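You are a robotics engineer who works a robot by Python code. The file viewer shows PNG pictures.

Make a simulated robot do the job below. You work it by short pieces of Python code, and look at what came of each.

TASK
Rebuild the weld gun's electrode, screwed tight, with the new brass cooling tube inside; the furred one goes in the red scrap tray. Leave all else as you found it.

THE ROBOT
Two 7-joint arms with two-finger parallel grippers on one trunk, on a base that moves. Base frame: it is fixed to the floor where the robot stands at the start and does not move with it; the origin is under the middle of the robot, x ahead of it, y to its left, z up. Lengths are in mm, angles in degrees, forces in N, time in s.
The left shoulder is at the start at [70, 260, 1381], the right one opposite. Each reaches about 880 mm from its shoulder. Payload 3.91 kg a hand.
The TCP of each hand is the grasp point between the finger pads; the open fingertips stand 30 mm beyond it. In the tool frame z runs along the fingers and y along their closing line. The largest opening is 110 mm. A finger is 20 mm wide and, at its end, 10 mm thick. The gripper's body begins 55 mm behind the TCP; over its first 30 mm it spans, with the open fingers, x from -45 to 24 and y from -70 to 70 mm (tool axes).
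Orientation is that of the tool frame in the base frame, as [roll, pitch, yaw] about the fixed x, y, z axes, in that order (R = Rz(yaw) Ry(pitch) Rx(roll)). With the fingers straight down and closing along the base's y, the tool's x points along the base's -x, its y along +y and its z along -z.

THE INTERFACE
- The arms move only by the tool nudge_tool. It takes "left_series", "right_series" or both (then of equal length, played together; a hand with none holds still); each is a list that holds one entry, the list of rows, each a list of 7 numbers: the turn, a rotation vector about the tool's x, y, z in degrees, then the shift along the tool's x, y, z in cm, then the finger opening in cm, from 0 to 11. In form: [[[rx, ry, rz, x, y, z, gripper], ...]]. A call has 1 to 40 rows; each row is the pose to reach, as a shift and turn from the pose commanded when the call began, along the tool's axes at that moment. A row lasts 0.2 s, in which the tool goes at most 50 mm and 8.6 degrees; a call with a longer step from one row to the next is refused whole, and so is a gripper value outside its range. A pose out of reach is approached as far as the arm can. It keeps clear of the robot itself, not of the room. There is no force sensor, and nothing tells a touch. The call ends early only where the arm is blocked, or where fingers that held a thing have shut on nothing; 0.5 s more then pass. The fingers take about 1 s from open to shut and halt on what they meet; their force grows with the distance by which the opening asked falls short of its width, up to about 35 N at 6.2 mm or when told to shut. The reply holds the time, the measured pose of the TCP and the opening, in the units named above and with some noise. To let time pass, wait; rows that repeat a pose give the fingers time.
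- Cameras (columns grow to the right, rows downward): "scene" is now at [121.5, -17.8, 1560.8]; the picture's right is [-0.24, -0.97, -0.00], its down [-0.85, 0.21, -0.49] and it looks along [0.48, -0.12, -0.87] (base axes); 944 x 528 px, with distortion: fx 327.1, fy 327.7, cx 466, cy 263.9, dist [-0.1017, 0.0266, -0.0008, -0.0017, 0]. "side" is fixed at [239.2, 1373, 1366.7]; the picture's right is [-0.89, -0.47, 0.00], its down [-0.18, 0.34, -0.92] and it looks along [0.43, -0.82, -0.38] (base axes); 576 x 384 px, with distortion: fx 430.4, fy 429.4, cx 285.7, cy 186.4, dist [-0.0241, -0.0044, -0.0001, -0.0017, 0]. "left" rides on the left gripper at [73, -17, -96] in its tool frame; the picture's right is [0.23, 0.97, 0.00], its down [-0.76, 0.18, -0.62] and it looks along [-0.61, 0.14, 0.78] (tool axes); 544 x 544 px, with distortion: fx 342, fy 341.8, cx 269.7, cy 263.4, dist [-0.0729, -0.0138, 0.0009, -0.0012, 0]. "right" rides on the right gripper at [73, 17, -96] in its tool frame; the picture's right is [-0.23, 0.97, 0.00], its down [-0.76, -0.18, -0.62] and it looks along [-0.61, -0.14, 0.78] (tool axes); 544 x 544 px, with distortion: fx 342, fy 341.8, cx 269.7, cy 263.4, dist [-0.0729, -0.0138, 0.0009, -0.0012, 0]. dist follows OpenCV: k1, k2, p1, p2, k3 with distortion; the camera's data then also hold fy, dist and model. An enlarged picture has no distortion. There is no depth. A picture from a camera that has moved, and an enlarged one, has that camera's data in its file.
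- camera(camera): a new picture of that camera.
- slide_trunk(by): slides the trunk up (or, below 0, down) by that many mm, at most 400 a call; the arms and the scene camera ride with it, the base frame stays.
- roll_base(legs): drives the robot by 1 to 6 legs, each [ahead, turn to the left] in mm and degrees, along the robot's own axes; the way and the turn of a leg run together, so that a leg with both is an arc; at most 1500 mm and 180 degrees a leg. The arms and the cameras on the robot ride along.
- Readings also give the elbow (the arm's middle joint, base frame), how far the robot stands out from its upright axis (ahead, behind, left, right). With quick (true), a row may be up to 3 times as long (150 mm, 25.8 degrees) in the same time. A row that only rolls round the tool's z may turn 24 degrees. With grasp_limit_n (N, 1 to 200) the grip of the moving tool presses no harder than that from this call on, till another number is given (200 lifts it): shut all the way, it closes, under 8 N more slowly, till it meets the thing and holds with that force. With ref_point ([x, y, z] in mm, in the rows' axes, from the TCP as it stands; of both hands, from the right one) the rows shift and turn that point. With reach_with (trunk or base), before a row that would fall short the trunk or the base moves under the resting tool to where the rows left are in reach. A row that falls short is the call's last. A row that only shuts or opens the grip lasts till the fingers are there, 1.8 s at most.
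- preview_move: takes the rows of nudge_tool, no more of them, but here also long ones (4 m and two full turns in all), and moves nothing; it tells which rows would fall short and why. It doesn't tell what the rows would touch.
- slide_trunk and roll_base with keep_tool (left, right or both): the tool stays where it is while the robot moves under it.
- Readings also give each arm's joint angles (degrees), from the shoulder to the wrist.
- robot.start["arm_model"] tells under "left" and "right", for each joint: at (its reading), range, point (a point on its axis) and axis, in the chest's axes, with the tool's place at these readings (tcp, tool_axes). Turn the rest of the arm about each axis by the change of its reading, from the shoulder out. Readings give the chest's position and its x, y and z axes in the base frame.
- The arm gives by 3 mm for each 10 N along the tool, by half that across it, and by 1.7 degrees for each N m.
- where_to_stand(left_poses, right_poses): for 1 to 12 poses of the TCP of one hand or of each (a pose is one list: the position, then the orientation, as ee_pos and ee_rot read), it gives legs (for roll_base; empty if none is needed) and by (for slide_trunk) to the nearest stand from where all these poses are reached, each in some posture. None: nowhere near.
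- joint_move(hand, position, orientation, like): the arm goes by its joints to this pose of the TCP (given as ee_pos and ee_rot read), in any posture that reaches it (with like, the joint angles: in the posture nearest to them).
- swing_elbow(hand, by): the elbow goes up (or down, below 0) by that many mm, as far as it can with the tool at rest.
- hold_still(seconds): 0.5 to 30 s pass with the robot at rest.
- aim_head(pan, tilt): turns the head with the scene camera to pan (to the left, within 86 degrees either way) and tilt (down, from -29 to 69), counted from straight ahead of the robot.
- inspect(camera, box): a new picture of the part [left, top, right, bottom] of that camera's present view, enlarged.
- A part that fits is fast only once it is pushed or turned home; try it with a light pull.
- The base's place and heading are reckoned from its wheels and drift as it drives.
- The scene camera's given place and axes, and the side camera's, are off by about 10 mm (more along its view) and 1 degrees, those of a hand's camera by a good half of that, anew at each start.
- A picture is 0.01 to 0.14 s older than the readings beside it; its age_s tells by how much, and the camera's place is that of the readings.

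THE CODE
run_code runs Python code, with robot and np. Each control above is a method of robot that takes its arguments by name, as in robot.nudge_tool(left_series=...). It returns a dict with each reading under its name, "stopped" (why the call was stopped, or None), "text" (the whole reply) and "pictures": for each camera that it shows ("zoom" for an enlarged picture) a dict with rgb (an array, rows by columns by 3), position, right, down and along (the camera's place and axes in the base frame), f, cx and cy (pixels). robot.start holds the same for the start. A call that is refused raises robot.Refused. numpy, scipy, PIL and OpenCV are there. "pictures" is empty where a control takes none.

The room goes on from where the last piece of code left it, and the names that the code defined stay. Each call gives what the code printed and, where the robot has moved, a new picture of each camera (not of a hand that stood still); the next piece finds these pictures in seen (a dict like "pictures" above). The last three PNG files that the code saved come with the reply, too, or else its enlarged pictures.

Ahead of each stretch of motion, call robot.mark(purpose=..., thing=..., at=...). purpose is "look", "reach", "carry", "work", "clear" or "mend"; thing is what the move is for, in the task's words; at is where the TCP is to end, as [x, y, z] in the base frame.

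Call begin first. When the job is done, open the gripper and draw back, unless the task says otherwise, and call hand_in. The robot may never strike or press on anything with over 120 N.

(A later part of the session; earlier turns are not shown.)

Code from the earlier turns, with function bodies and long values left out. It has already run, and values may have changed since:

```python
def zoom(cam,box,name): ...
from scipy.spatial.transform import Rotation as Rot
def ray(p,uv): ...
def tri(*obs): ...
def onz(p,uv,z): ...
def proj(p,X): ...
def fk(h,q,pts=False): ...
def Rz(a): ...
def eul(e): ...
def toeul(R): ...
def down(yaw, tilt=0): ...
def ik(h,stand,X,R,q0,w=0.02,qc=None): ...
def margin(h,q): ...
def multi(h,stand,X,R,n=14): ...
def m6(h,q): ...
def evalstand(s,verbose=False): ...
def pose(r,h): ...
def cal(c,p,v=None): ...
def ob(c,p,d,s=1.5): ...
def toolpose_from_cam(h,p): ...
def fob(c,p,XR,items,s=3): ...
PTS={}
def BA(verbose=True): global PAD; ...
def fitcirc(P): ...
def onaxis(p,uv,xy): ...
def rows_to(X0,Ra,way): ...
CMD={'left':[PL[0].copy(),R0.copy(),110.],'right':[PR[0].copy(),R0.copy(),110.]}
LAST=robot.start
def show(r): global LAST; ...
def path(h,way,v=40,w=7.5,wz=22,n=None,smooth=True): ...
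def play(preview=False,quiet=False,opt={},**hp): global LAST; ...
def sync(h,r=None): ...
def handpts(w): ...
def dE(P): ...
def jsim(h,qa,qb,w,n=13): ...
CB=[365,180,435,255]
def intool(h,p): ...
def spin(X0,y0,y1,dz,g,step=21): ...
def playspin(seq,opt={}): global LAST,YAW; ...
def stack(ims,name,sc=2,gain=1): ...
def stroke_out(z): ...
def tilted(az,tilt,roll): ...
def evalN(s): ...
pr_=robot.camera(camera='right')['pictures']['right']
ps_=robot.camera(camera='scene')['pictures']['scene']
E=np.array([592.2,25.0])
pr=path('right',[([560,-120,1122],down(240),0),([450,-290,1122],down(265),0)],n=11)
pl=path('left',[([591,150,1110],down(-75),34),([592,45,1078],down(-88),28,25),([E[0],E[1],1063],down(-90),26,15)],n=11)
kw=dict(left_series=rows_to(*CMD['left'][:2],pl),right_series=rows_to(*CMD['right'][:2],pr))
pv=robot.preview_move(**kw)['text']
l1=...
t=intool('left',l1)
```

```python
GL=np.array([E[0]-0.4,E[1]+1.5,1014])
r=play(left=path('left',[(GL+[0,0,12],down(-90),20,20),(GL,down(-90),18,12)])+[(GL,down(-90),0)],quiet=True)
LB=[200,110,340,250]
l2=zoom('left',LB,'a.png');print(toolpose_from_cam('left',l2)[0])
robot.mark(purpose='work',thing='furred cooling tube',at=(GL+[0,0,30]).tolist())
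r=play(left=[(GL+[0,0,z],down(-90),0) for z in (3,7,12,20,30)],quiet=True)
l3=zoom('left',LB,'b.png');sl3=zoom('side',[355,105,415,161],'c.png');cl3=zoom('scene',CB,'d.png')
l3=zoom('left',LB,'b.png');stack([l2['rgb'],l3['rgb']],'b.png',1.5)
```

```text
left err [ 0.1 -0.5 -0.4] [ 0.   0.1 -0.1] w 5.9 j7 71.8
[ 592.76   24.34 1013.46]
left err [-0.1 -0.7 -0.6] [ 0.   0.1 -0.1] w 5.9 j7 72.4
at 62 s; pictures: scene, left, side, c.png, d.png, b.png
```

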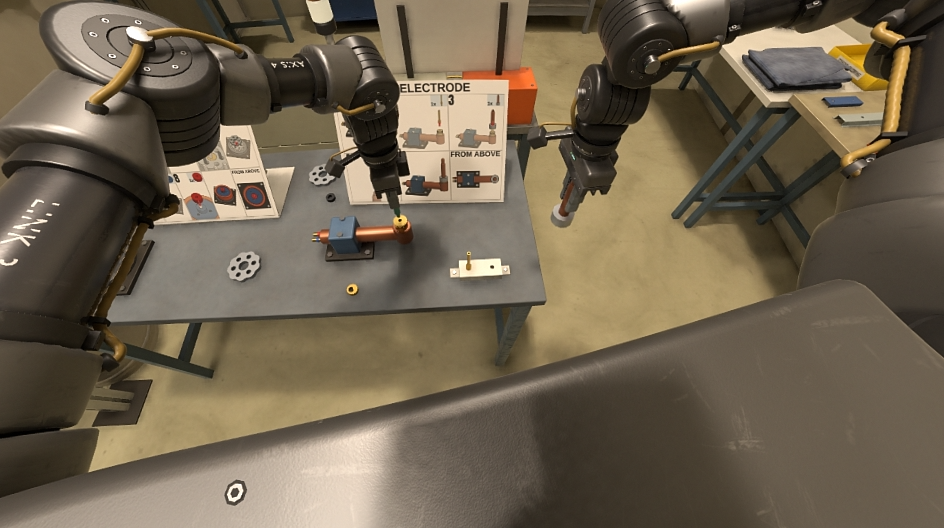

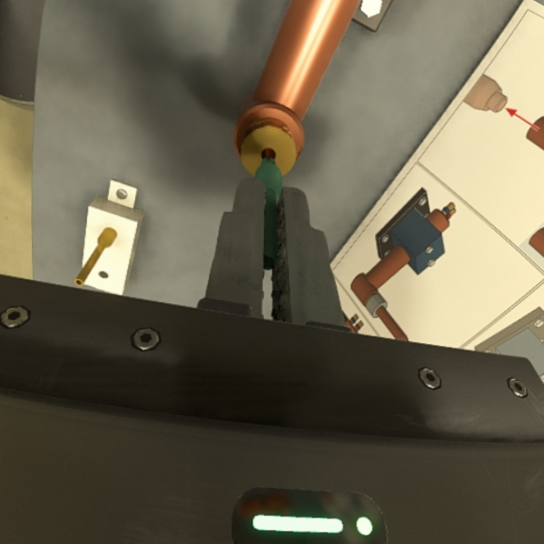

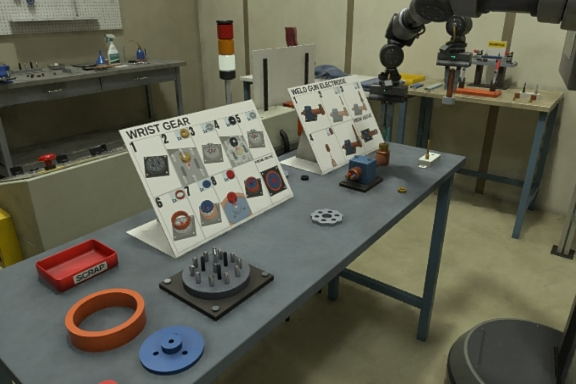

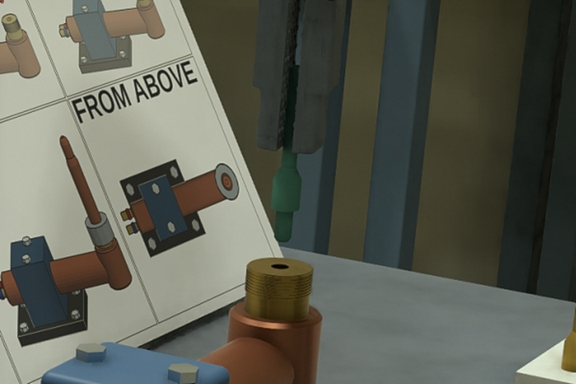

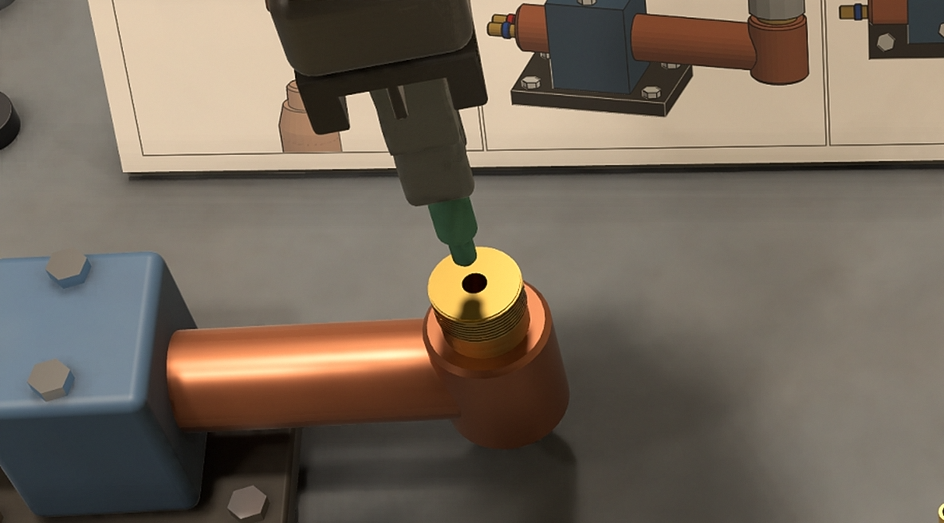

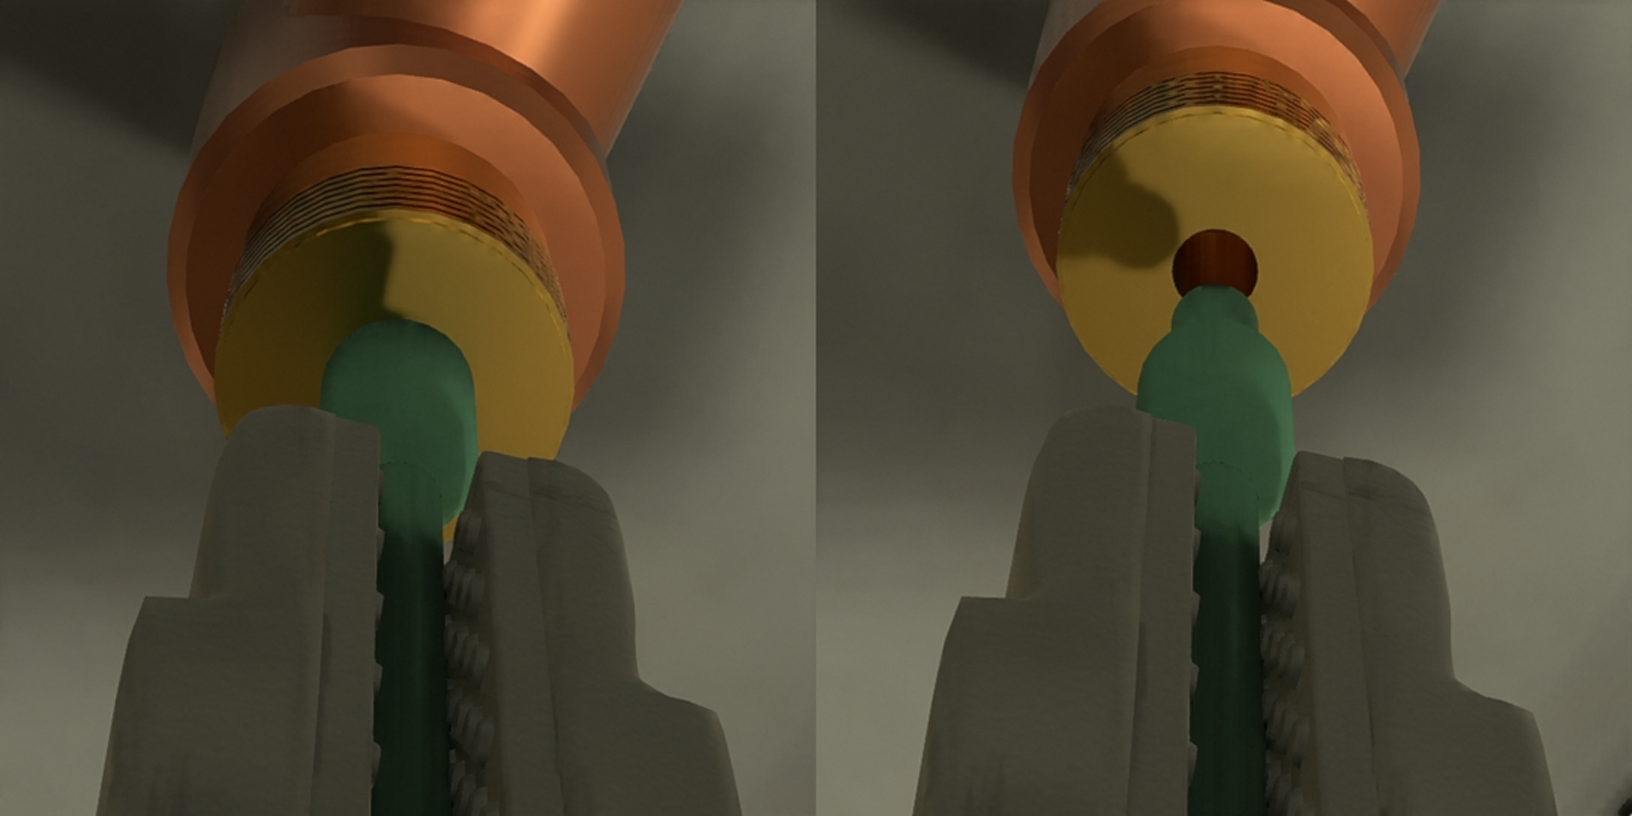

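```python
REG0=[zoom('scene',[305,185,425,275],'reg0a.png'),zoom('scene',[440,235,520,290],'reg0b.png')]
lfull3=robot.camera(camera='left')['pictures']['left']
robot.mark(purpose='carry',thing='furred cooling tube',at=[966,884,920])
r=play(left=path('left',[([594,32,1075],down(-100),0),([605,70,1120],down(-125),0)]),quiet=True)
if not r['stopped']:
    r=robot.roll_base(legs=[[0,51],[352,0]]);show(r)
```

```text
left err [ 0.8  1.4 -1.5] [-0.08  0.06  0.2 ] w 5.9 j7 39.1
stopped: None
t: 68.5
left_ee_pos: [567.1, 780.4, 1120.2]
left_ee_rot: [179.9, 0.1, 104.9]
left_width: 5.9
left_joint angles: [107.1, -0.7, -126.4, 71.2, -59.8, 27.6, 38.9]
left_elbow: [338.8, 757.3, 1464.1]
right_ee_pos: [740.9, 428.6, 1122.5]
right_ee_rot: [179.9, -0.1, 134.7]
right_width: 20.3
right_joint angles: [114.3, 40.3, -124.4, 122.3, -65.1, 6.2, -97.1]
right_elbow: [833.7, 233.2, 1483.5]
robot x, y, heading: [232.2, 276.6, 49.9]
chest position: [230.4, 273.0, 1373.7]
at 69 s; pictures: scene, right, left, side, reg0a.png, reg0b.png
```

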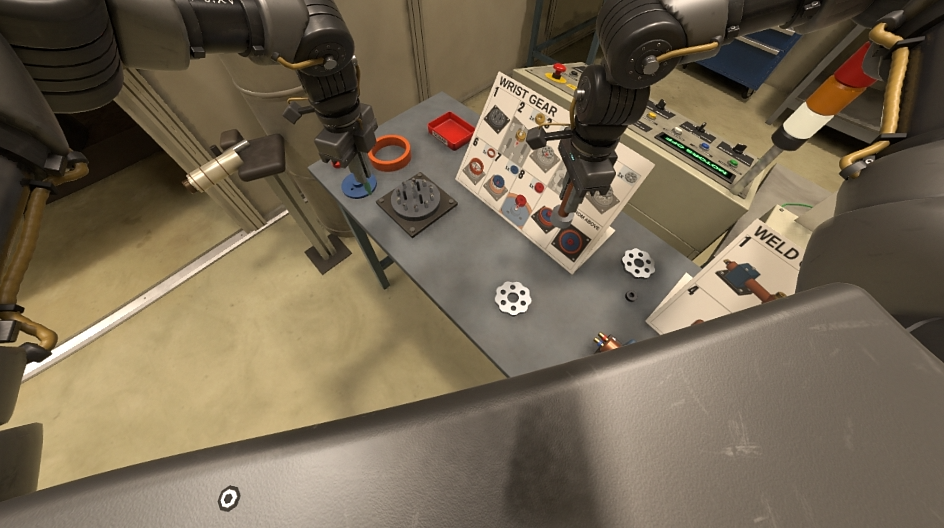

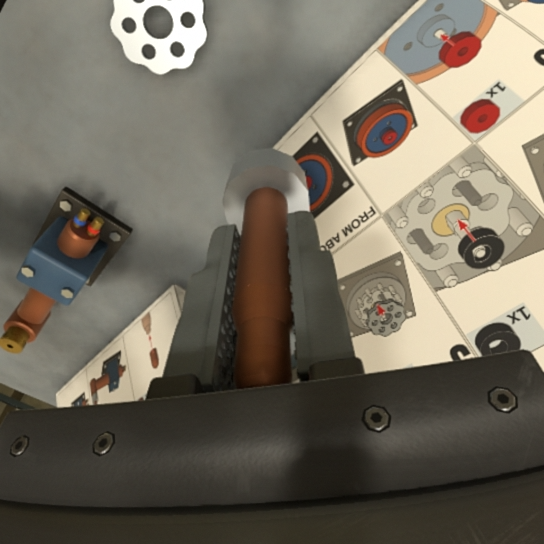

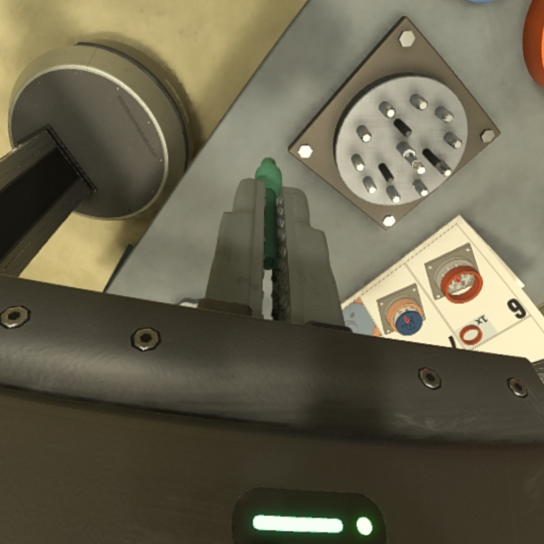

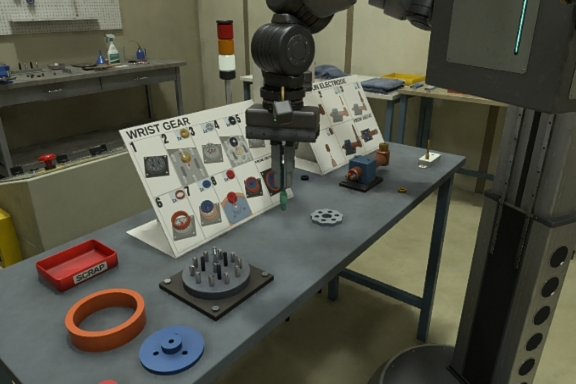

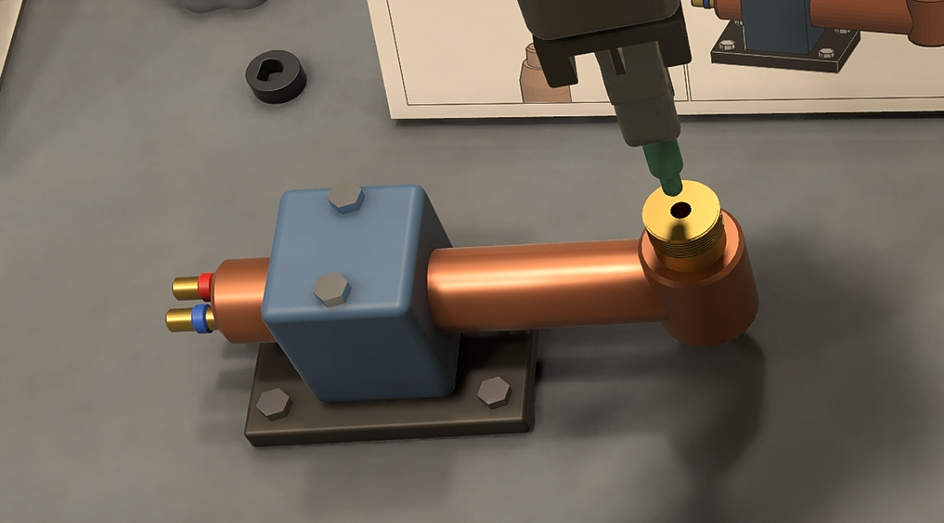

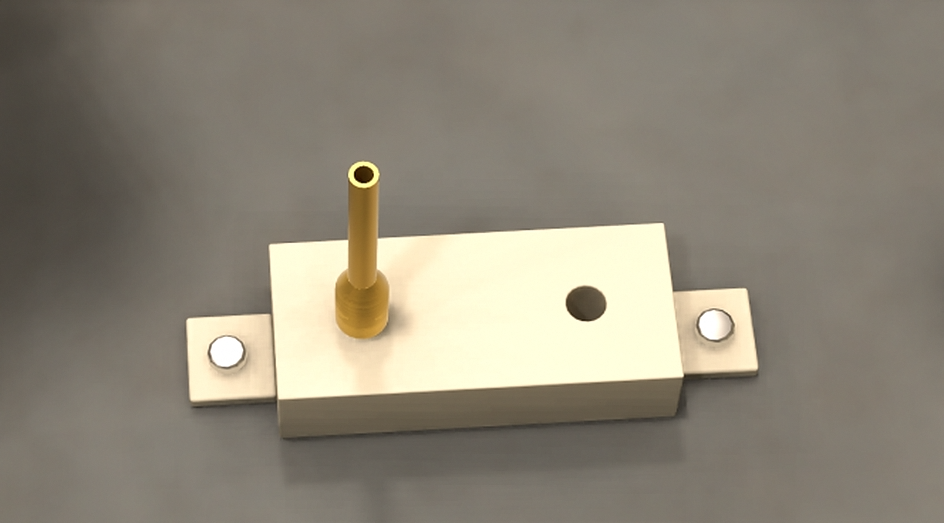

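```python
p=cal('scene',seen['scene'])
for n,uv in dict(wTL=(499,71),wTR=(657,159),wBL=(456,179),wBR=(572,274),cardBL=(646,321),black=(631,296)).items(): print(n,onz(p,uv,PTS[n][2])-PTS[n])
zt2=zoom('scene',[415,100,495,160],'a.png')
```

```text
wTL [5.85 2.36 0.  ]
wTR [21.92  5.64  0.  ]
wBL [ 7.74 -0.55  0.  ]
wBR [ 6.16 -3.15 -0.  ]
cardBL [5.91 2.56 0.  ]
black [1.73 5.   0.  ]
at 69 s; pictures: a.png
```

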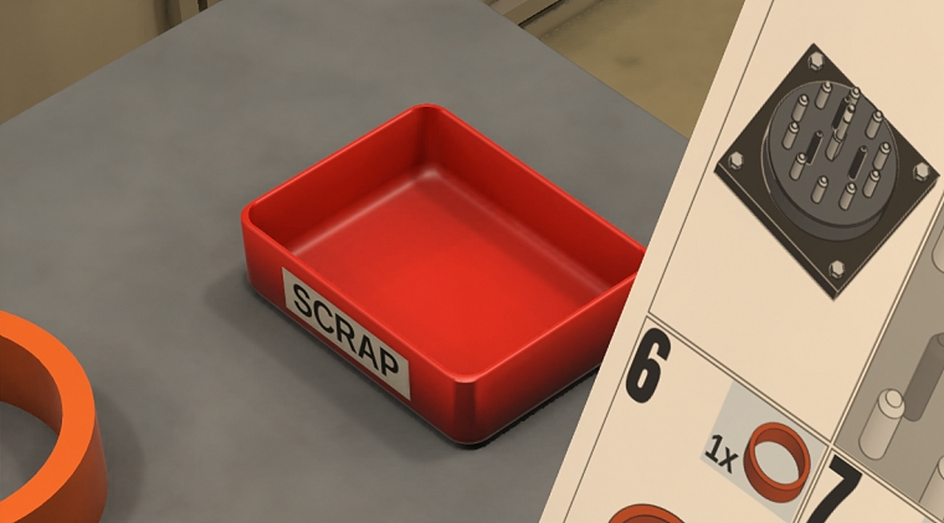

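```python
for uv in [(246,214),(427,105),(466,378)]: print(onz(cal('scene',zt2),uv,890))
r=robot.roll_base(legs=[[0,-71]],keep_tool='left');show(r)
```

```text
[955.32 965.45 890.  ]
[1045.21  949.49  890.  ]
[933.39 845.65 890.  ]
stopped: None
t: 75.8
left_ee_pos: [567.5, 783.1, 1119.3]
left_ee_rot: [-179.8, 0.1, 105.1]
left_width: 5.9
left_joint angles: [127.9, 71.6, -136.3, 122.1, -75.8, 4.6, 56.4]
left_elbow: [371.5, 901.2, 1439.7]
right_ee_pos: [703.7, 24.8, 1121.8]
right_ee_rot: [179.9, -0.2, 90.0]
right_width: 20.3
right_joint angles: [114.0, 40.6, -123.6, 122.4, -65.6, 6.1, -97.0]
right_elbow: [628.6, -179.7, 1480.1]
robot x, y, heading: [227.7, 269.2, 5.0]
chest position: [231.6, 274.6, 1372.0]
cut short: leg 1
at 76 s; pictures: scene, right, side
```

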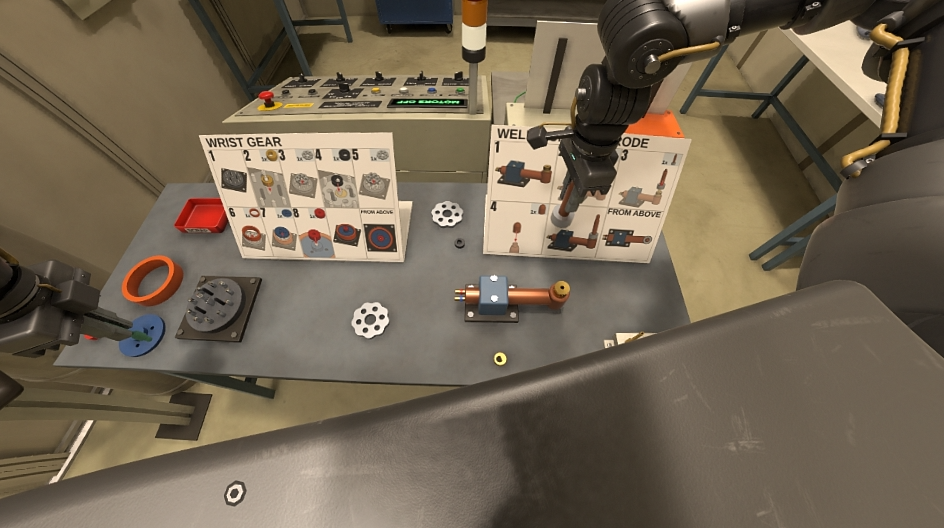

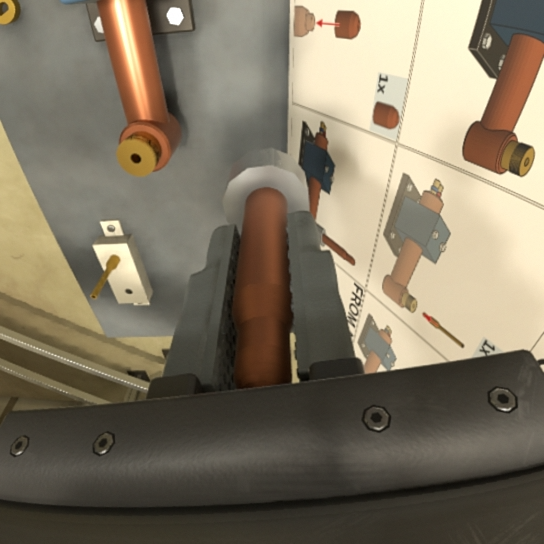

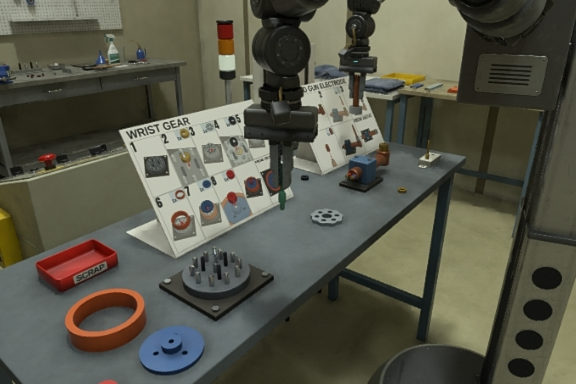

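```python
r=robot.roll_base(legs=[[0,-22]]);show(r)
def sync2(h,r):
    X,R=pose(r,h);X2,R2=toolpose_from_cam(h,robot.camera(camera=h)['pictures'][h])
    CMD[h][0]=(X+X2)/2;CMD[h][1]=Rot.from_matrix([R,R2]).mean().as_matrix();print('sync',h,CMD[h][0],toeul(CMD[h][1]))
sync2('left',r);sync2('right',r)
zt3=zoom('scene',[60,190,200,290],'a.png')
zt4=zoom('scene',[90,130,400,330],'b.png')
```

```text
stopped: None
t: 77.5
left_ee_pos: [733.9, 621.8, 1119.3]
left_ee_rot: [-179.8, 0.1, 83.1]
left_width: 5.9
left_joint angles: [127.9, 71.6, -136.1, 122.0, -75.8, 4.6, 56.3]
left_elbow: [597.6, 802.8, 1441.1]
right_ee_pos: [577.0, -132.3, 1122.3]
right_ee_rot: [179.9, 0.0, 68.1]
right_width: 20.3
right_joint angles: [114.0, 40.6, -123.6, 122.4, -65.7, 6.1, -97.0]
right_elbow: [429.6, -292.3, 1482.3]
robot x, y, heading: [232.1, 277.3, -16.9]
chest position: [232.1, 275.7, 1373.1]
sync left [ 733.55  622.17 1119.16] [-179.79    0.16   83.05]
sync right [ 576.97 -132.4  1122.75] [179.92  -0.03  68.06]
at 78 s; pictures: scene, right, left, side, a.png, b.png
```

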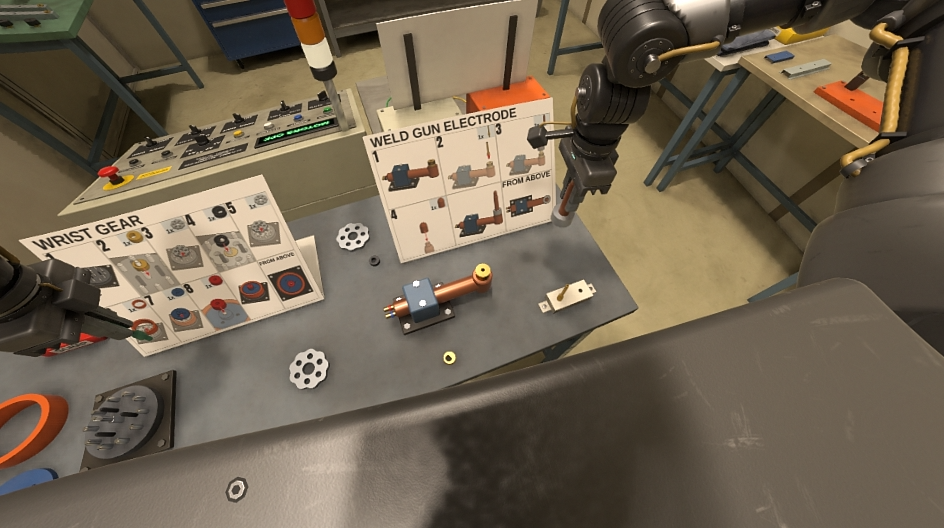

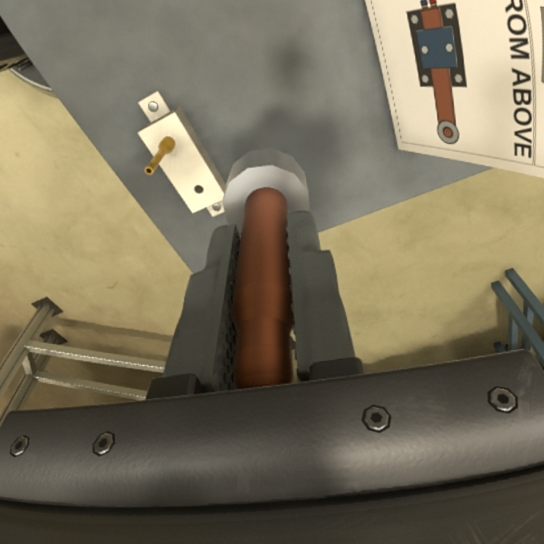

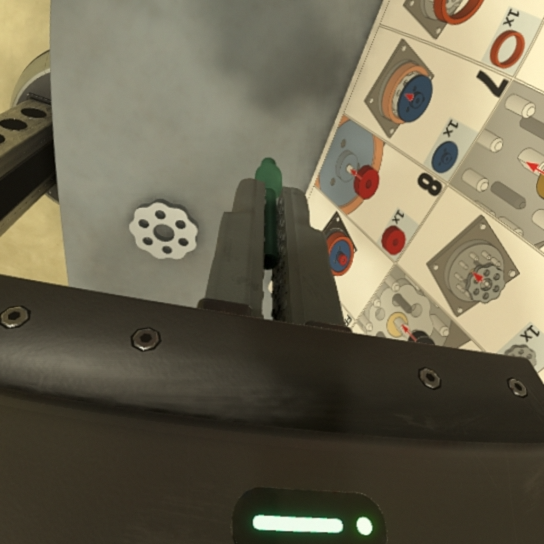

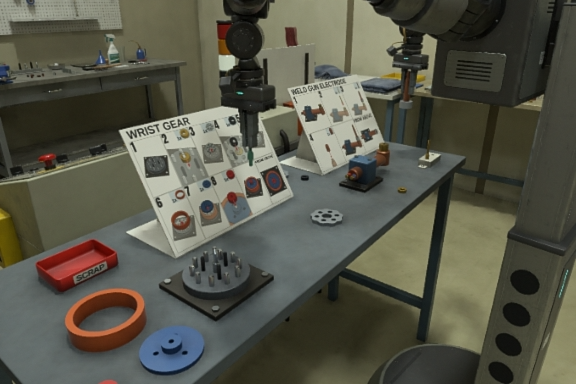

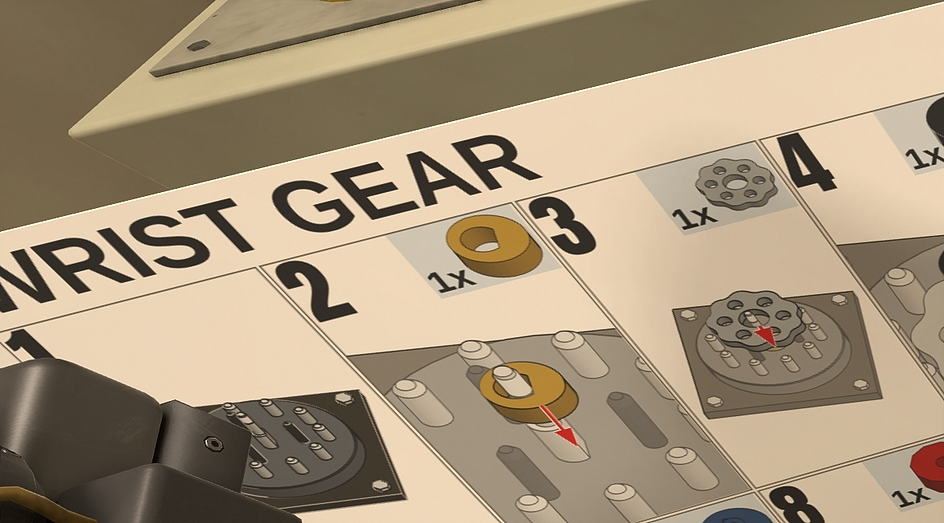

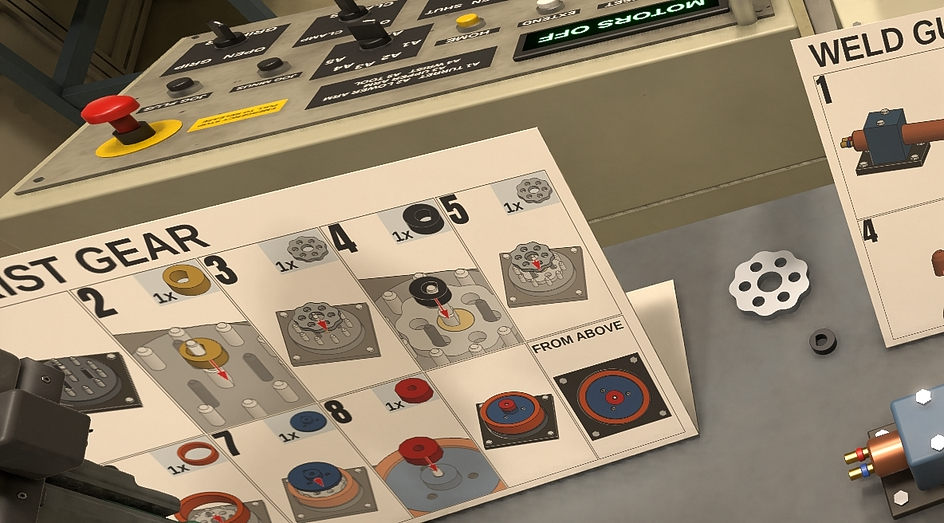

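```python
p=cal('scene',zt4)
for n,uv in dict(wTR=(536,127),wBR=(697,434),cardBL=(887,347),black=(822,338),eTL=(791,40)).items(): print(n,onz(p,uv,PTS[n][2])-PTS[n])
p=cal('scene',seen['scene'])
for n,uv in dict(wTL=(19,239),wBL=(143,356)).items(): print(n,onz(p,uv,PTS[n][2])-PTS[n])
off=np.array([4,0,0.])
card=np.array([(1-v)*((1-u)*PTS['wBL']+u*PTS['wBR'])+v*((1-u)*PTS['wTL']+u*PTS['wTR']) for u in np.linspace(0,1,30) for v in np.linspace(0,1,25)])+off
bk=PTS['wBL']+200*np.array([.983,-.186,0])
card=np.r_[card,[(1-v)*((1-u)*PTS['wBL']+u*bk)+v*PTS['wTL']+off for u in np.linspace(0,1,12) for v in np.linspace(0,1,20)]]
from scipy.spatial import cKDTree
ct=cKDTree(card)
def simpath(h,pp,stand,q):
    for X,R,g in pp:
        q,e,P=ik(h,stand,X,R,q,w=.02)
        H=np.r_[handpts(max(g,6)),[[0,0,76]]]@R.T+X
        arm=np.array([P[i]+(P[i+1]-P[i])*s for i in range(3,6) for s in np.linspace(0,1,5)])
        print(np.round(X),q.round(0),round(e,1),'hand',round(ct.query(H)[0].min()),'arm',round(ct.query(arm)[0].min()),'zmin',round(H[:,2].min()),round(arm[:,2].min()))
TC=np.array([988,897,864.]);AZ=28;TL=50;dirT=np.array([np.cos(np.radians(AZ)),np.sin(np.radians(AZ)),0])
RT=tilted(AZ,TL,-180)
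tip=TC+33*dirT+[0,0,8];XT=tip-75*RT[:,2];print(XT)
stT=(232.1,275.7,-16.9,1373)
wayT=[([800,790,1085],tilted(AZ,20,-150),0),([900,868,1030],tilted(AZ,42,-175),0),(XT+[-4,2,50],RT,0,28)]
pl=path('left',wayT);simpath('left',pl+[(XT,RT,0)],stT,np.array(LAST['left_joint angles']))
play(preview=True,left=pl+[(XT,RT,0)])
```

```text
wTR [5.41 9.73 0.  ]
wBR [5.83 1.9  0.  ]
cardBL [6.24 7.45 0.  ]
black [7.82 8.1  0.  ]
eTL [8.44 9.56 0.  ]
wTL [4.49 9.47 0.  ]
wBL [5.06 9.24 0.  ]
[966.41 885.52 920.21]
[ 744.  664. 1114.] [ 129.   76. -137.  119.  -79.   -0.   44.] 0.0 hand 145 arm 260 zmin 1038 1249
[ 756.  703. 1108.] [ 126.   81. -132.  115.  -82.   -6.   31.] 0.0 hand 134 arm 258 zmin 1032 1241
[ 770.  738. 1101.] [ 119.   85. -124.  110.  -81.  -11.   19.] 0.0 hand 121 arm 254 zmin 1026 1233
[ 785.  768. 1093.] [ 104.   88. -109.  106.  -78.  -16.    6.] 0.0 hand 106 arm 247 zmin 1020 1222
[ 802.  792. 1084.] [ 103.   90. -111.  102.  -71.  -19.   -5.] 0.0 hand 95 arm 239 zmin 1013 1211
[ 821.  813. 1075.] [ 102.   90. -114.   99.  -64.  -22.  -15.] 0.0 hand 94 arm 225 zmin 1006 1197
[ 842.  833. 1064.] [ 101.   89. -117.   95.  -55.  -24.  -24.] 0.0 hand 91 arm 209 zmin 998 1181
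[ 865.  849. 1052.] [  99.   87. -121.   91.  -45.  -26.  -33.] 0.0 hand 85 arm 191 zmin 989 1163
[ 887.  862. 1039.] [  96.   85. -124.   86.  -34.  -26.  -41.] 0.0 hand 69 arm 175 zmin 980 1143
[ 907.  871. 1024.] [  75.   83. -106.   81.  -26.  -26.  -48.] 0.0 hand 50 arm 158 zmin 969 1123
[ 926.  879. 1008.] [ 61.  80. -92.  75. -22. -26. -54.] 0.0 hand 36 arm 141 zmin 955 1103
[945. 884. 990.] [ 58.  76. -93.  69. -17. -24. -56.] 0.0 hand 33 arm 125 zmin 939 1081
[962. 888. 970.] [ 54.  71. -92.  61. -12. -23. -59.] 0.0 hand 28 arm 109 zmin 921 1057
[966. 886. 920.] [ 49.  64. -93.  50.  -7. -19. -58.] 0.0 hand 10 arm 89 zmin 871 1007
every row is in reach
at 78 s; pictures: scene, side
```

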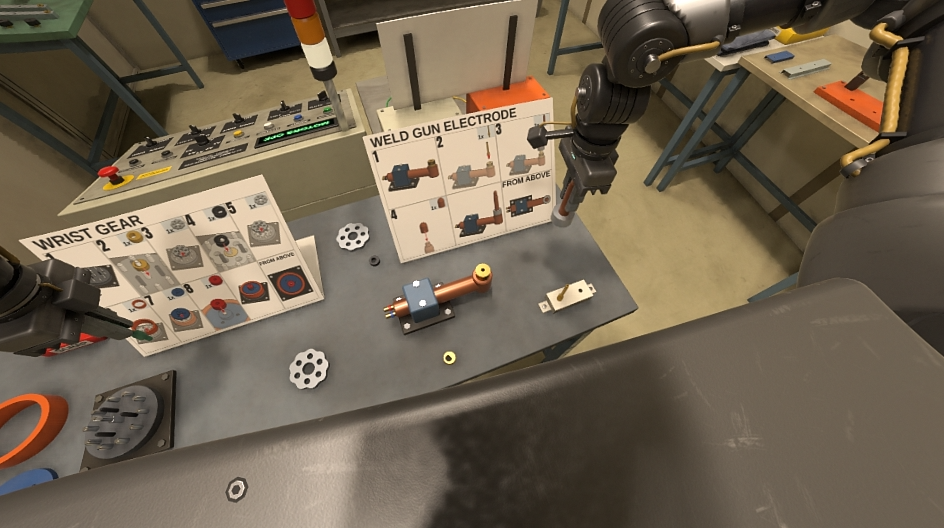

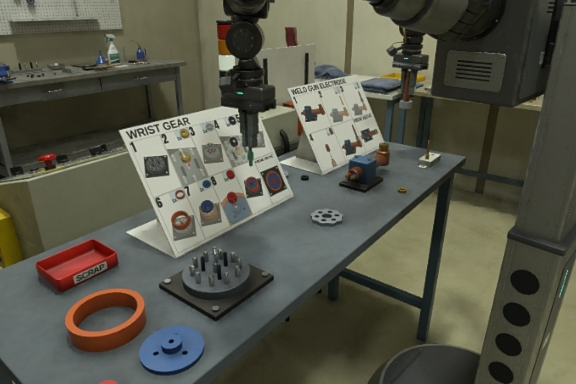

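```python
card=card+[1,9,0];ct=cKDTree(card)
TC=np.array([988,904,864.]);u_=np.array([.983,-.186,0]);v_=np.array([.186,.983,0]);AZ=20;TL=48
RT=tilted(AZ,TL,-180);tip=TC+33*u_+36*v_+[0,0,8];XT=tip-75*RT[:,2];print(XT)
wayT=[([795,800,1085],tilted(AZ,20,-145),0),([890,885,1030],tilted(AZ,41,-175),0),(XT+[-6,2,52],RT,0,28)]
pl=path('left',wayT);simpath('left',pl+[(XT,RT,0)],stT,np.array(LAST['left_joint angles']))
pv=robot.preview_move(left_series=rows_to(*CMD['left'][:2],pl+[(XT,RT,0)]))['text'];print(pv)
dmin=min(ct.query(np.r_[handpts(6),[[0,0,76]]]@R.T+X)[0].min() for X,R,g in pl)
if 'every row' in pv and dmin>35:
    robot.mark(purpose='carry',thing='furred cooling tube',at=XT.tolist())
    r=play(left=pl)
    lt=zoom('left',[130,60,410,340],'a.png');st_=zoom('side',[20,190,200,310],'b.png')
```

```text
[974.76 914.19 922.18]
[ 743.  665. 1114.] [ 130.   77. -137.  119.  -79.   -0.   43.] 0.0 hand 145 arm 261 zmin 1038 1249
[ 754.  705. 1108.] [ 126.   83. -130.  115.  -82.   -6.   29.] 0.0 hand 135 arm 261 zmin 1032 1241
[ 767.  742. 1101.] [ 114.   88. -117.  110.  -82.  -11.   15.] 0.0 hand 124 arm 259 zmin 1027 1233
[ 780.  773. 1093.] [ 82.  91. -87. 106. -76. -14.   2.] 0.0 hand 110 arm 254 zmin 1020 1223
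[ 794.  799. 1085.] [ 82.  92. -89. 102. -68. -16. -10.] 0.0 hand 98 arm 248 zmin 1014 1212
[ 810.  820. 1077.] [ 80.  93. -91.  99. -61. -18. -20.] 0.0 hand 95 arm 238 zmin 1007 1200
[ 828.  840. 1067.] [ 79.  92. -94.  95. -53. -19. -30.] 0.0 hand 99 arm 226 zmin 1000 1186
[ 847.  856. 1056.] [ 77.  92. -97.  92. -44. -20. -40.] 0.0 hand 97 arm 213 zmin 992 1170
[ 867.  871. 1044.] [  76.   90. -100.   87.  -35.  -19.  -48.] 0.0 hand 95 arm 200 zmin 983 1153
[ 887.  883. 1032.] [  74.   88. -103.   83.  -25.  -18.  -56.] 0.0 hand 82 arm 188 zmin 974 1135
[ 906.  894. 1019.] [  71.   85. -105.   76.  -20.  -16.  -59.] 0.0 hand 68 arm 175 zmin 963 1119
[ 927.  903. 1005.] [  69.   81. -107.   69.  -15.  -13.  -60.] 0.0 hand 58 arm 162 zmin 951 1102
[947. 910. 990.] [  66.   76. -107.   61.  -10.  -10.  -60.] 0.0 hand 57 arm 149 zmin 937 1084
[969. 916. 974.] [  62.   71. -107.   51.   -6.   -6.  -60.] 0.0 hand 56 arm 139 zmin 923 1065
[975. 914. 922.] [  53.   61. -105.   36.   -1.   -0.  -56.] 0.0 hand 42 arm 121 zmin 871 1013
every row is in reach
stopped: None
t: 81.1
left_ee_pos: [965.8, 915.9, 974.9]
left_ee_rot: [-179.7, -48.1, 19.8]
left_width: 5.9
left_joint angles: [69.6, 69.9, -121.5, 52.2, -2.9, -6.1, -53.1]
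left_elbow: [608.8, 795.0, 1304.7]
right_ee_pos: [576.7, -133.1, 1123.6]
right_ee_rot: [179.9, -0.1, 68.1]
right_width: 20.3
right_joint angles: [114.3, 40.4, -124.1, 122.4, -65.3, 6.2, -97.0]
right_elbow: [431.8, -293.6, 1481.6]
left joints allow a turn about the tool's z of: [130.0, -360.0]
robot x, y, heading: [232.1, 277.3, -16.9]
chest position: [230.5, 272.9, 1373.6]
left err [-3.  -0.3  0.7] [ 0.22 -0.03  0.02] w 5.9 j7 -53.1
at 81 s; pictures: scene, left, side, a.png, b.png
```

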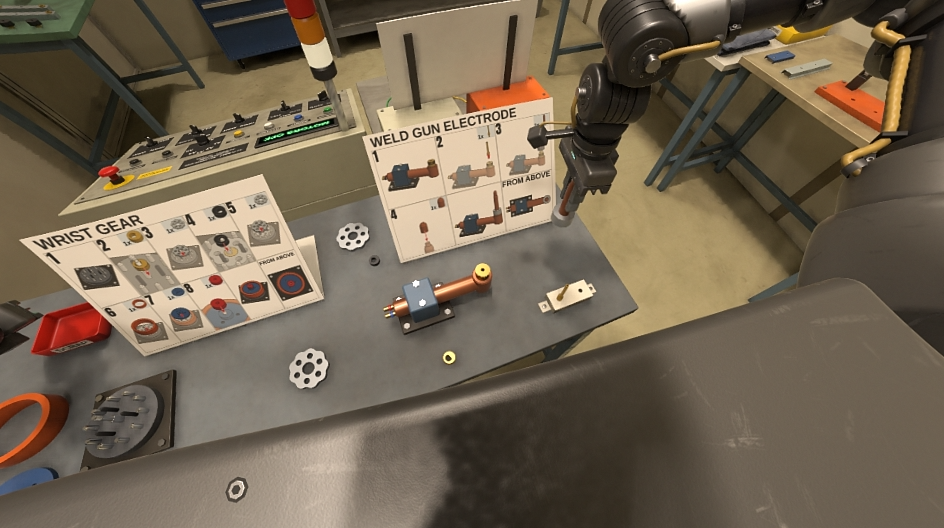

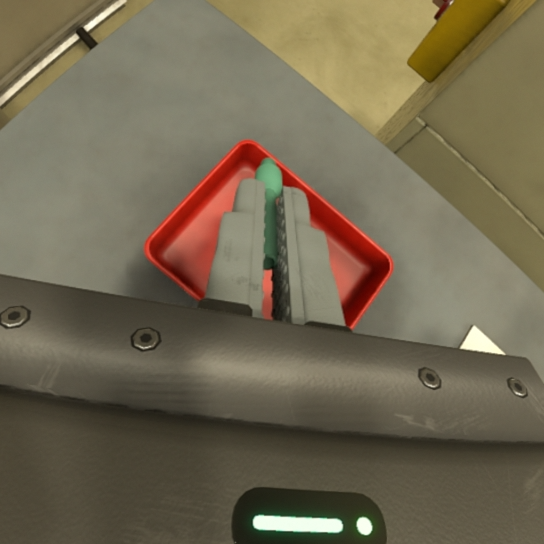

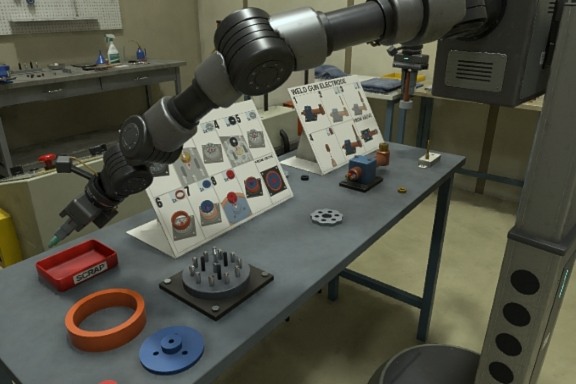

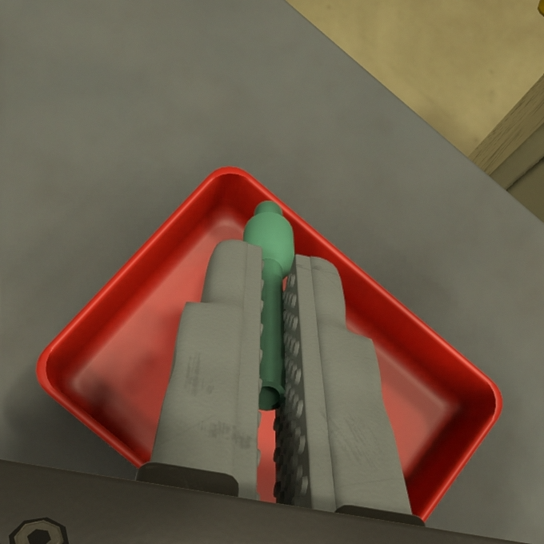

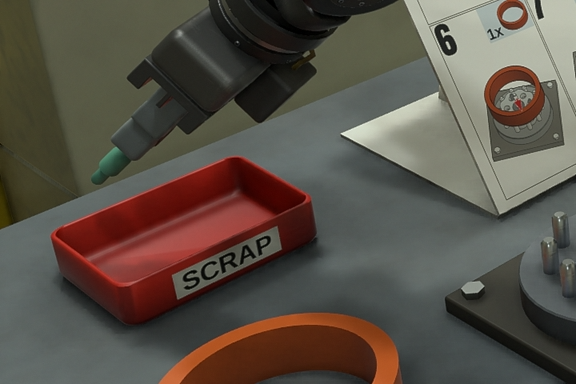

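```python
p=cal('left',lt);X,R=pose(LAST,'left');tp=X+75*R[:,2]
cs={n:onz(p,uv,890) for n,uv in dict(FL=(231,170),FR=(500,404),NL=(41,370)).items()};print(cs)
c=(cs['FR']+cs['NL'])/2;print(c,'tip',tp,(tp-c)@u_,(tp-c)@v_,[((v-c)@u_,(v-c)@v_) for v in cs.values()])
print(proj(cal('side',st_),tp-[5,9,0]))
```

```text
{'FL': array([1041.05,  954.15,  890.  ]), 'FR': array([1018.02,  833.47,  890.  ]), 'NL': array([950.53, 970.91, 890.  ])}
[984.27 902.19 890.  ] tip [1018.19  935.18  924.81] 27.204056220969612 38.73542061425001 [(np.float64(46.15099152792089), np.float64(61.63355801602323)), (np.float64(45.956464476241514), np.float64(-61.27722389043567)), (np.float64(-45.956464476241536), np.float64(61.27722389043578))]
[ 98.31 178.32]
at 81 s; pictures: none, as the robot has not moved
```

```python
XT=CMD['left'][0]+[3.2,-3.5,-52.5]
r=play(left=path('left',[(XT+[0,0,10],RT,0,22),(XT,RT,0,10)])+[(XT,RT,22)],quiet=True)
lt=zoom('left',[130,60,410,340],'a.png');st_=zoom('side',[20,190,200,310],'b.png')
```

```text
left err [-1.3 -1.1  0. ] [ 0.1  -0.07 -0.13] w 22.1 j7 -47.0
at 82 s; pictures: scene, left, side, a.png, b.png
```

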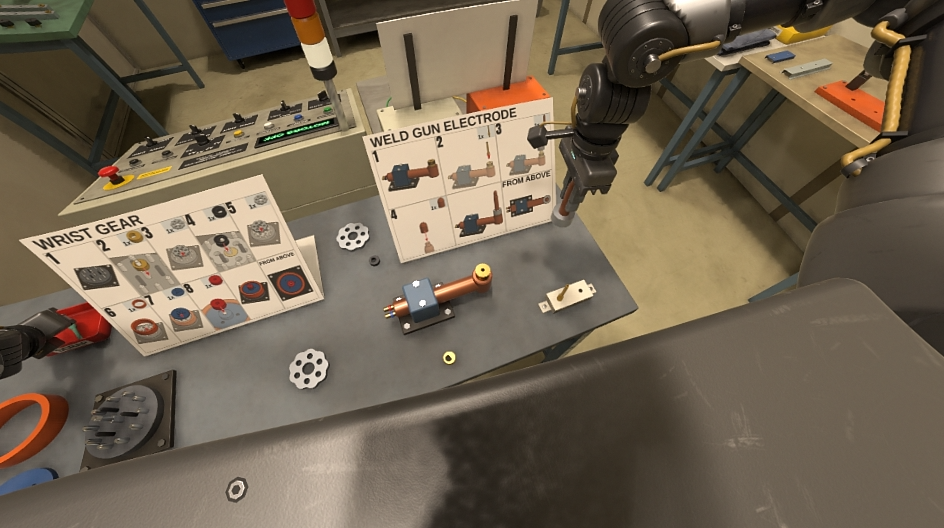

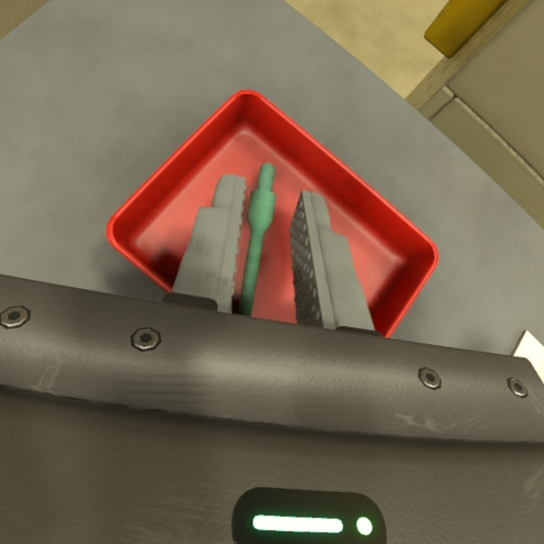

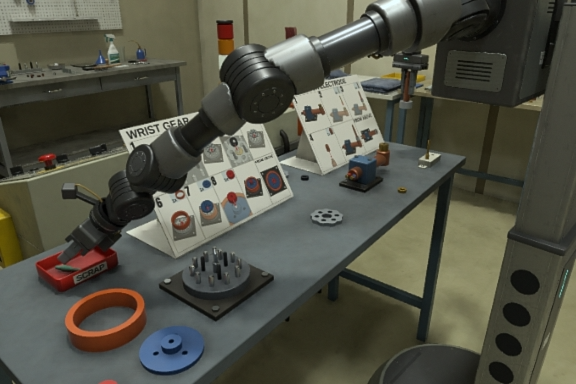

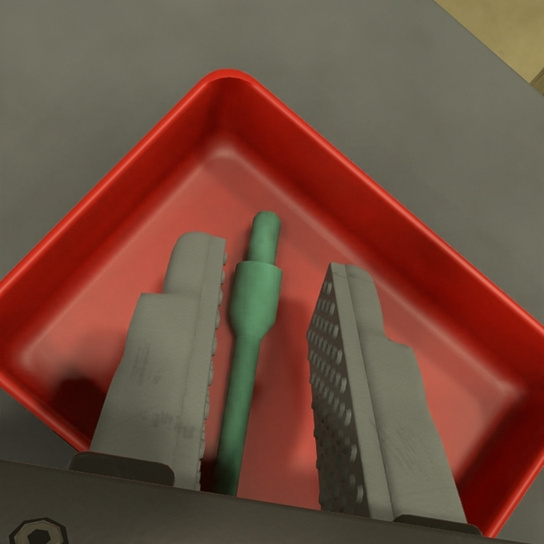

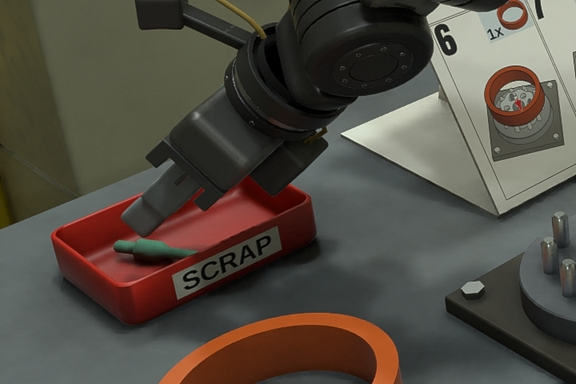

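```python
for th in (-44,-46,-48,-50): print(th,evalN((227,268,th,1372)))
wayB=[(XT+[-30,-6,60],RT,24),([880,880,1035],tilted(AZ,40,-172),26),([785,785,1088],tilted(AZ,18,-148),26),([725,610,1110],down(-108),26),([705,440,1100],down(-102),26)]
pl=path('left',wayB,v=44)
B=Rz(-16.9);XRp=np.array([232.1,275.7,0])+B@[440,-360,1122.5]
pr=path('right',[(XRp,down(248+45),0)],n=len(pl))
print(min(ct.query(handpts(26)@R.T+X)[0].min() for X,R,g in pl),len(pl))
pv=robot.preview_move(left_series=rows_to(*CMD['left'][:2],pl),right_series=rows_to(*CMD['right'][:2],pr))['text'];print(pv)
if 'every row' in pv:
    robot.mark(purpose='clear',thing='furred cooling tube',at=[705,440,1100])
    r=play(left=pl,right=pr)
    zoom('side',[20,225,140,305],'a.png');zoom('scene',[20,290,130,370],'b.png')
```

```text
-44 [9, 10, 20, 20, 5, 6]
-46 [7, 8, 16, 16, 7, 8]
-48 [5, 6, 18, 19, 10, 10]
-50 [2, 3, 19, 19, 12, 13]
48.881371302545354 16
every row is in reach
stopped: None
t: 86.9
left_ee_pos: [704.8, 436.9, 1099.0]
left_ee_rot: [-179.8, -0.2, 78.0]
left_width: 25.0
left_joint angles: [107.4, 44.8, -118.0, 131.0, -70.3, -0.5, 87.9]
left_elbow: [712.1, 657.4, 1446.2]
right_ee_pos: [548.5, -196.8, 1122.0]
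right_ee_rot: [179.8, -0.2, 113.0]
right_width: 20.3
right_joint angles: [117.6, 50.4, -128.6, 121.5, -66.9, 6.3, -153.3]
right_elbow: [375.0, -329.1, 1476.6]
left joints allow a turn about the tool's z of: [260.0, -80.0]
right joints allow a turn about the tool's z of: [320.0, -20.0]
robot x, y, heading: [232.1, 277.3, -16.9]
chest position: [232.2, 272.7, 1372.6]
left err [-0.2 -3.1 -1. ] [0.24 0.15 0.  ] w 25.0 j7 87.9
right err [ 0.1 -0.1 -0.5] [ 0.26 -0.11 -0.  ] w 20.3 j7 -153.3
at 87 s; pictures: scene, right, left, side, a.png, b.png
```

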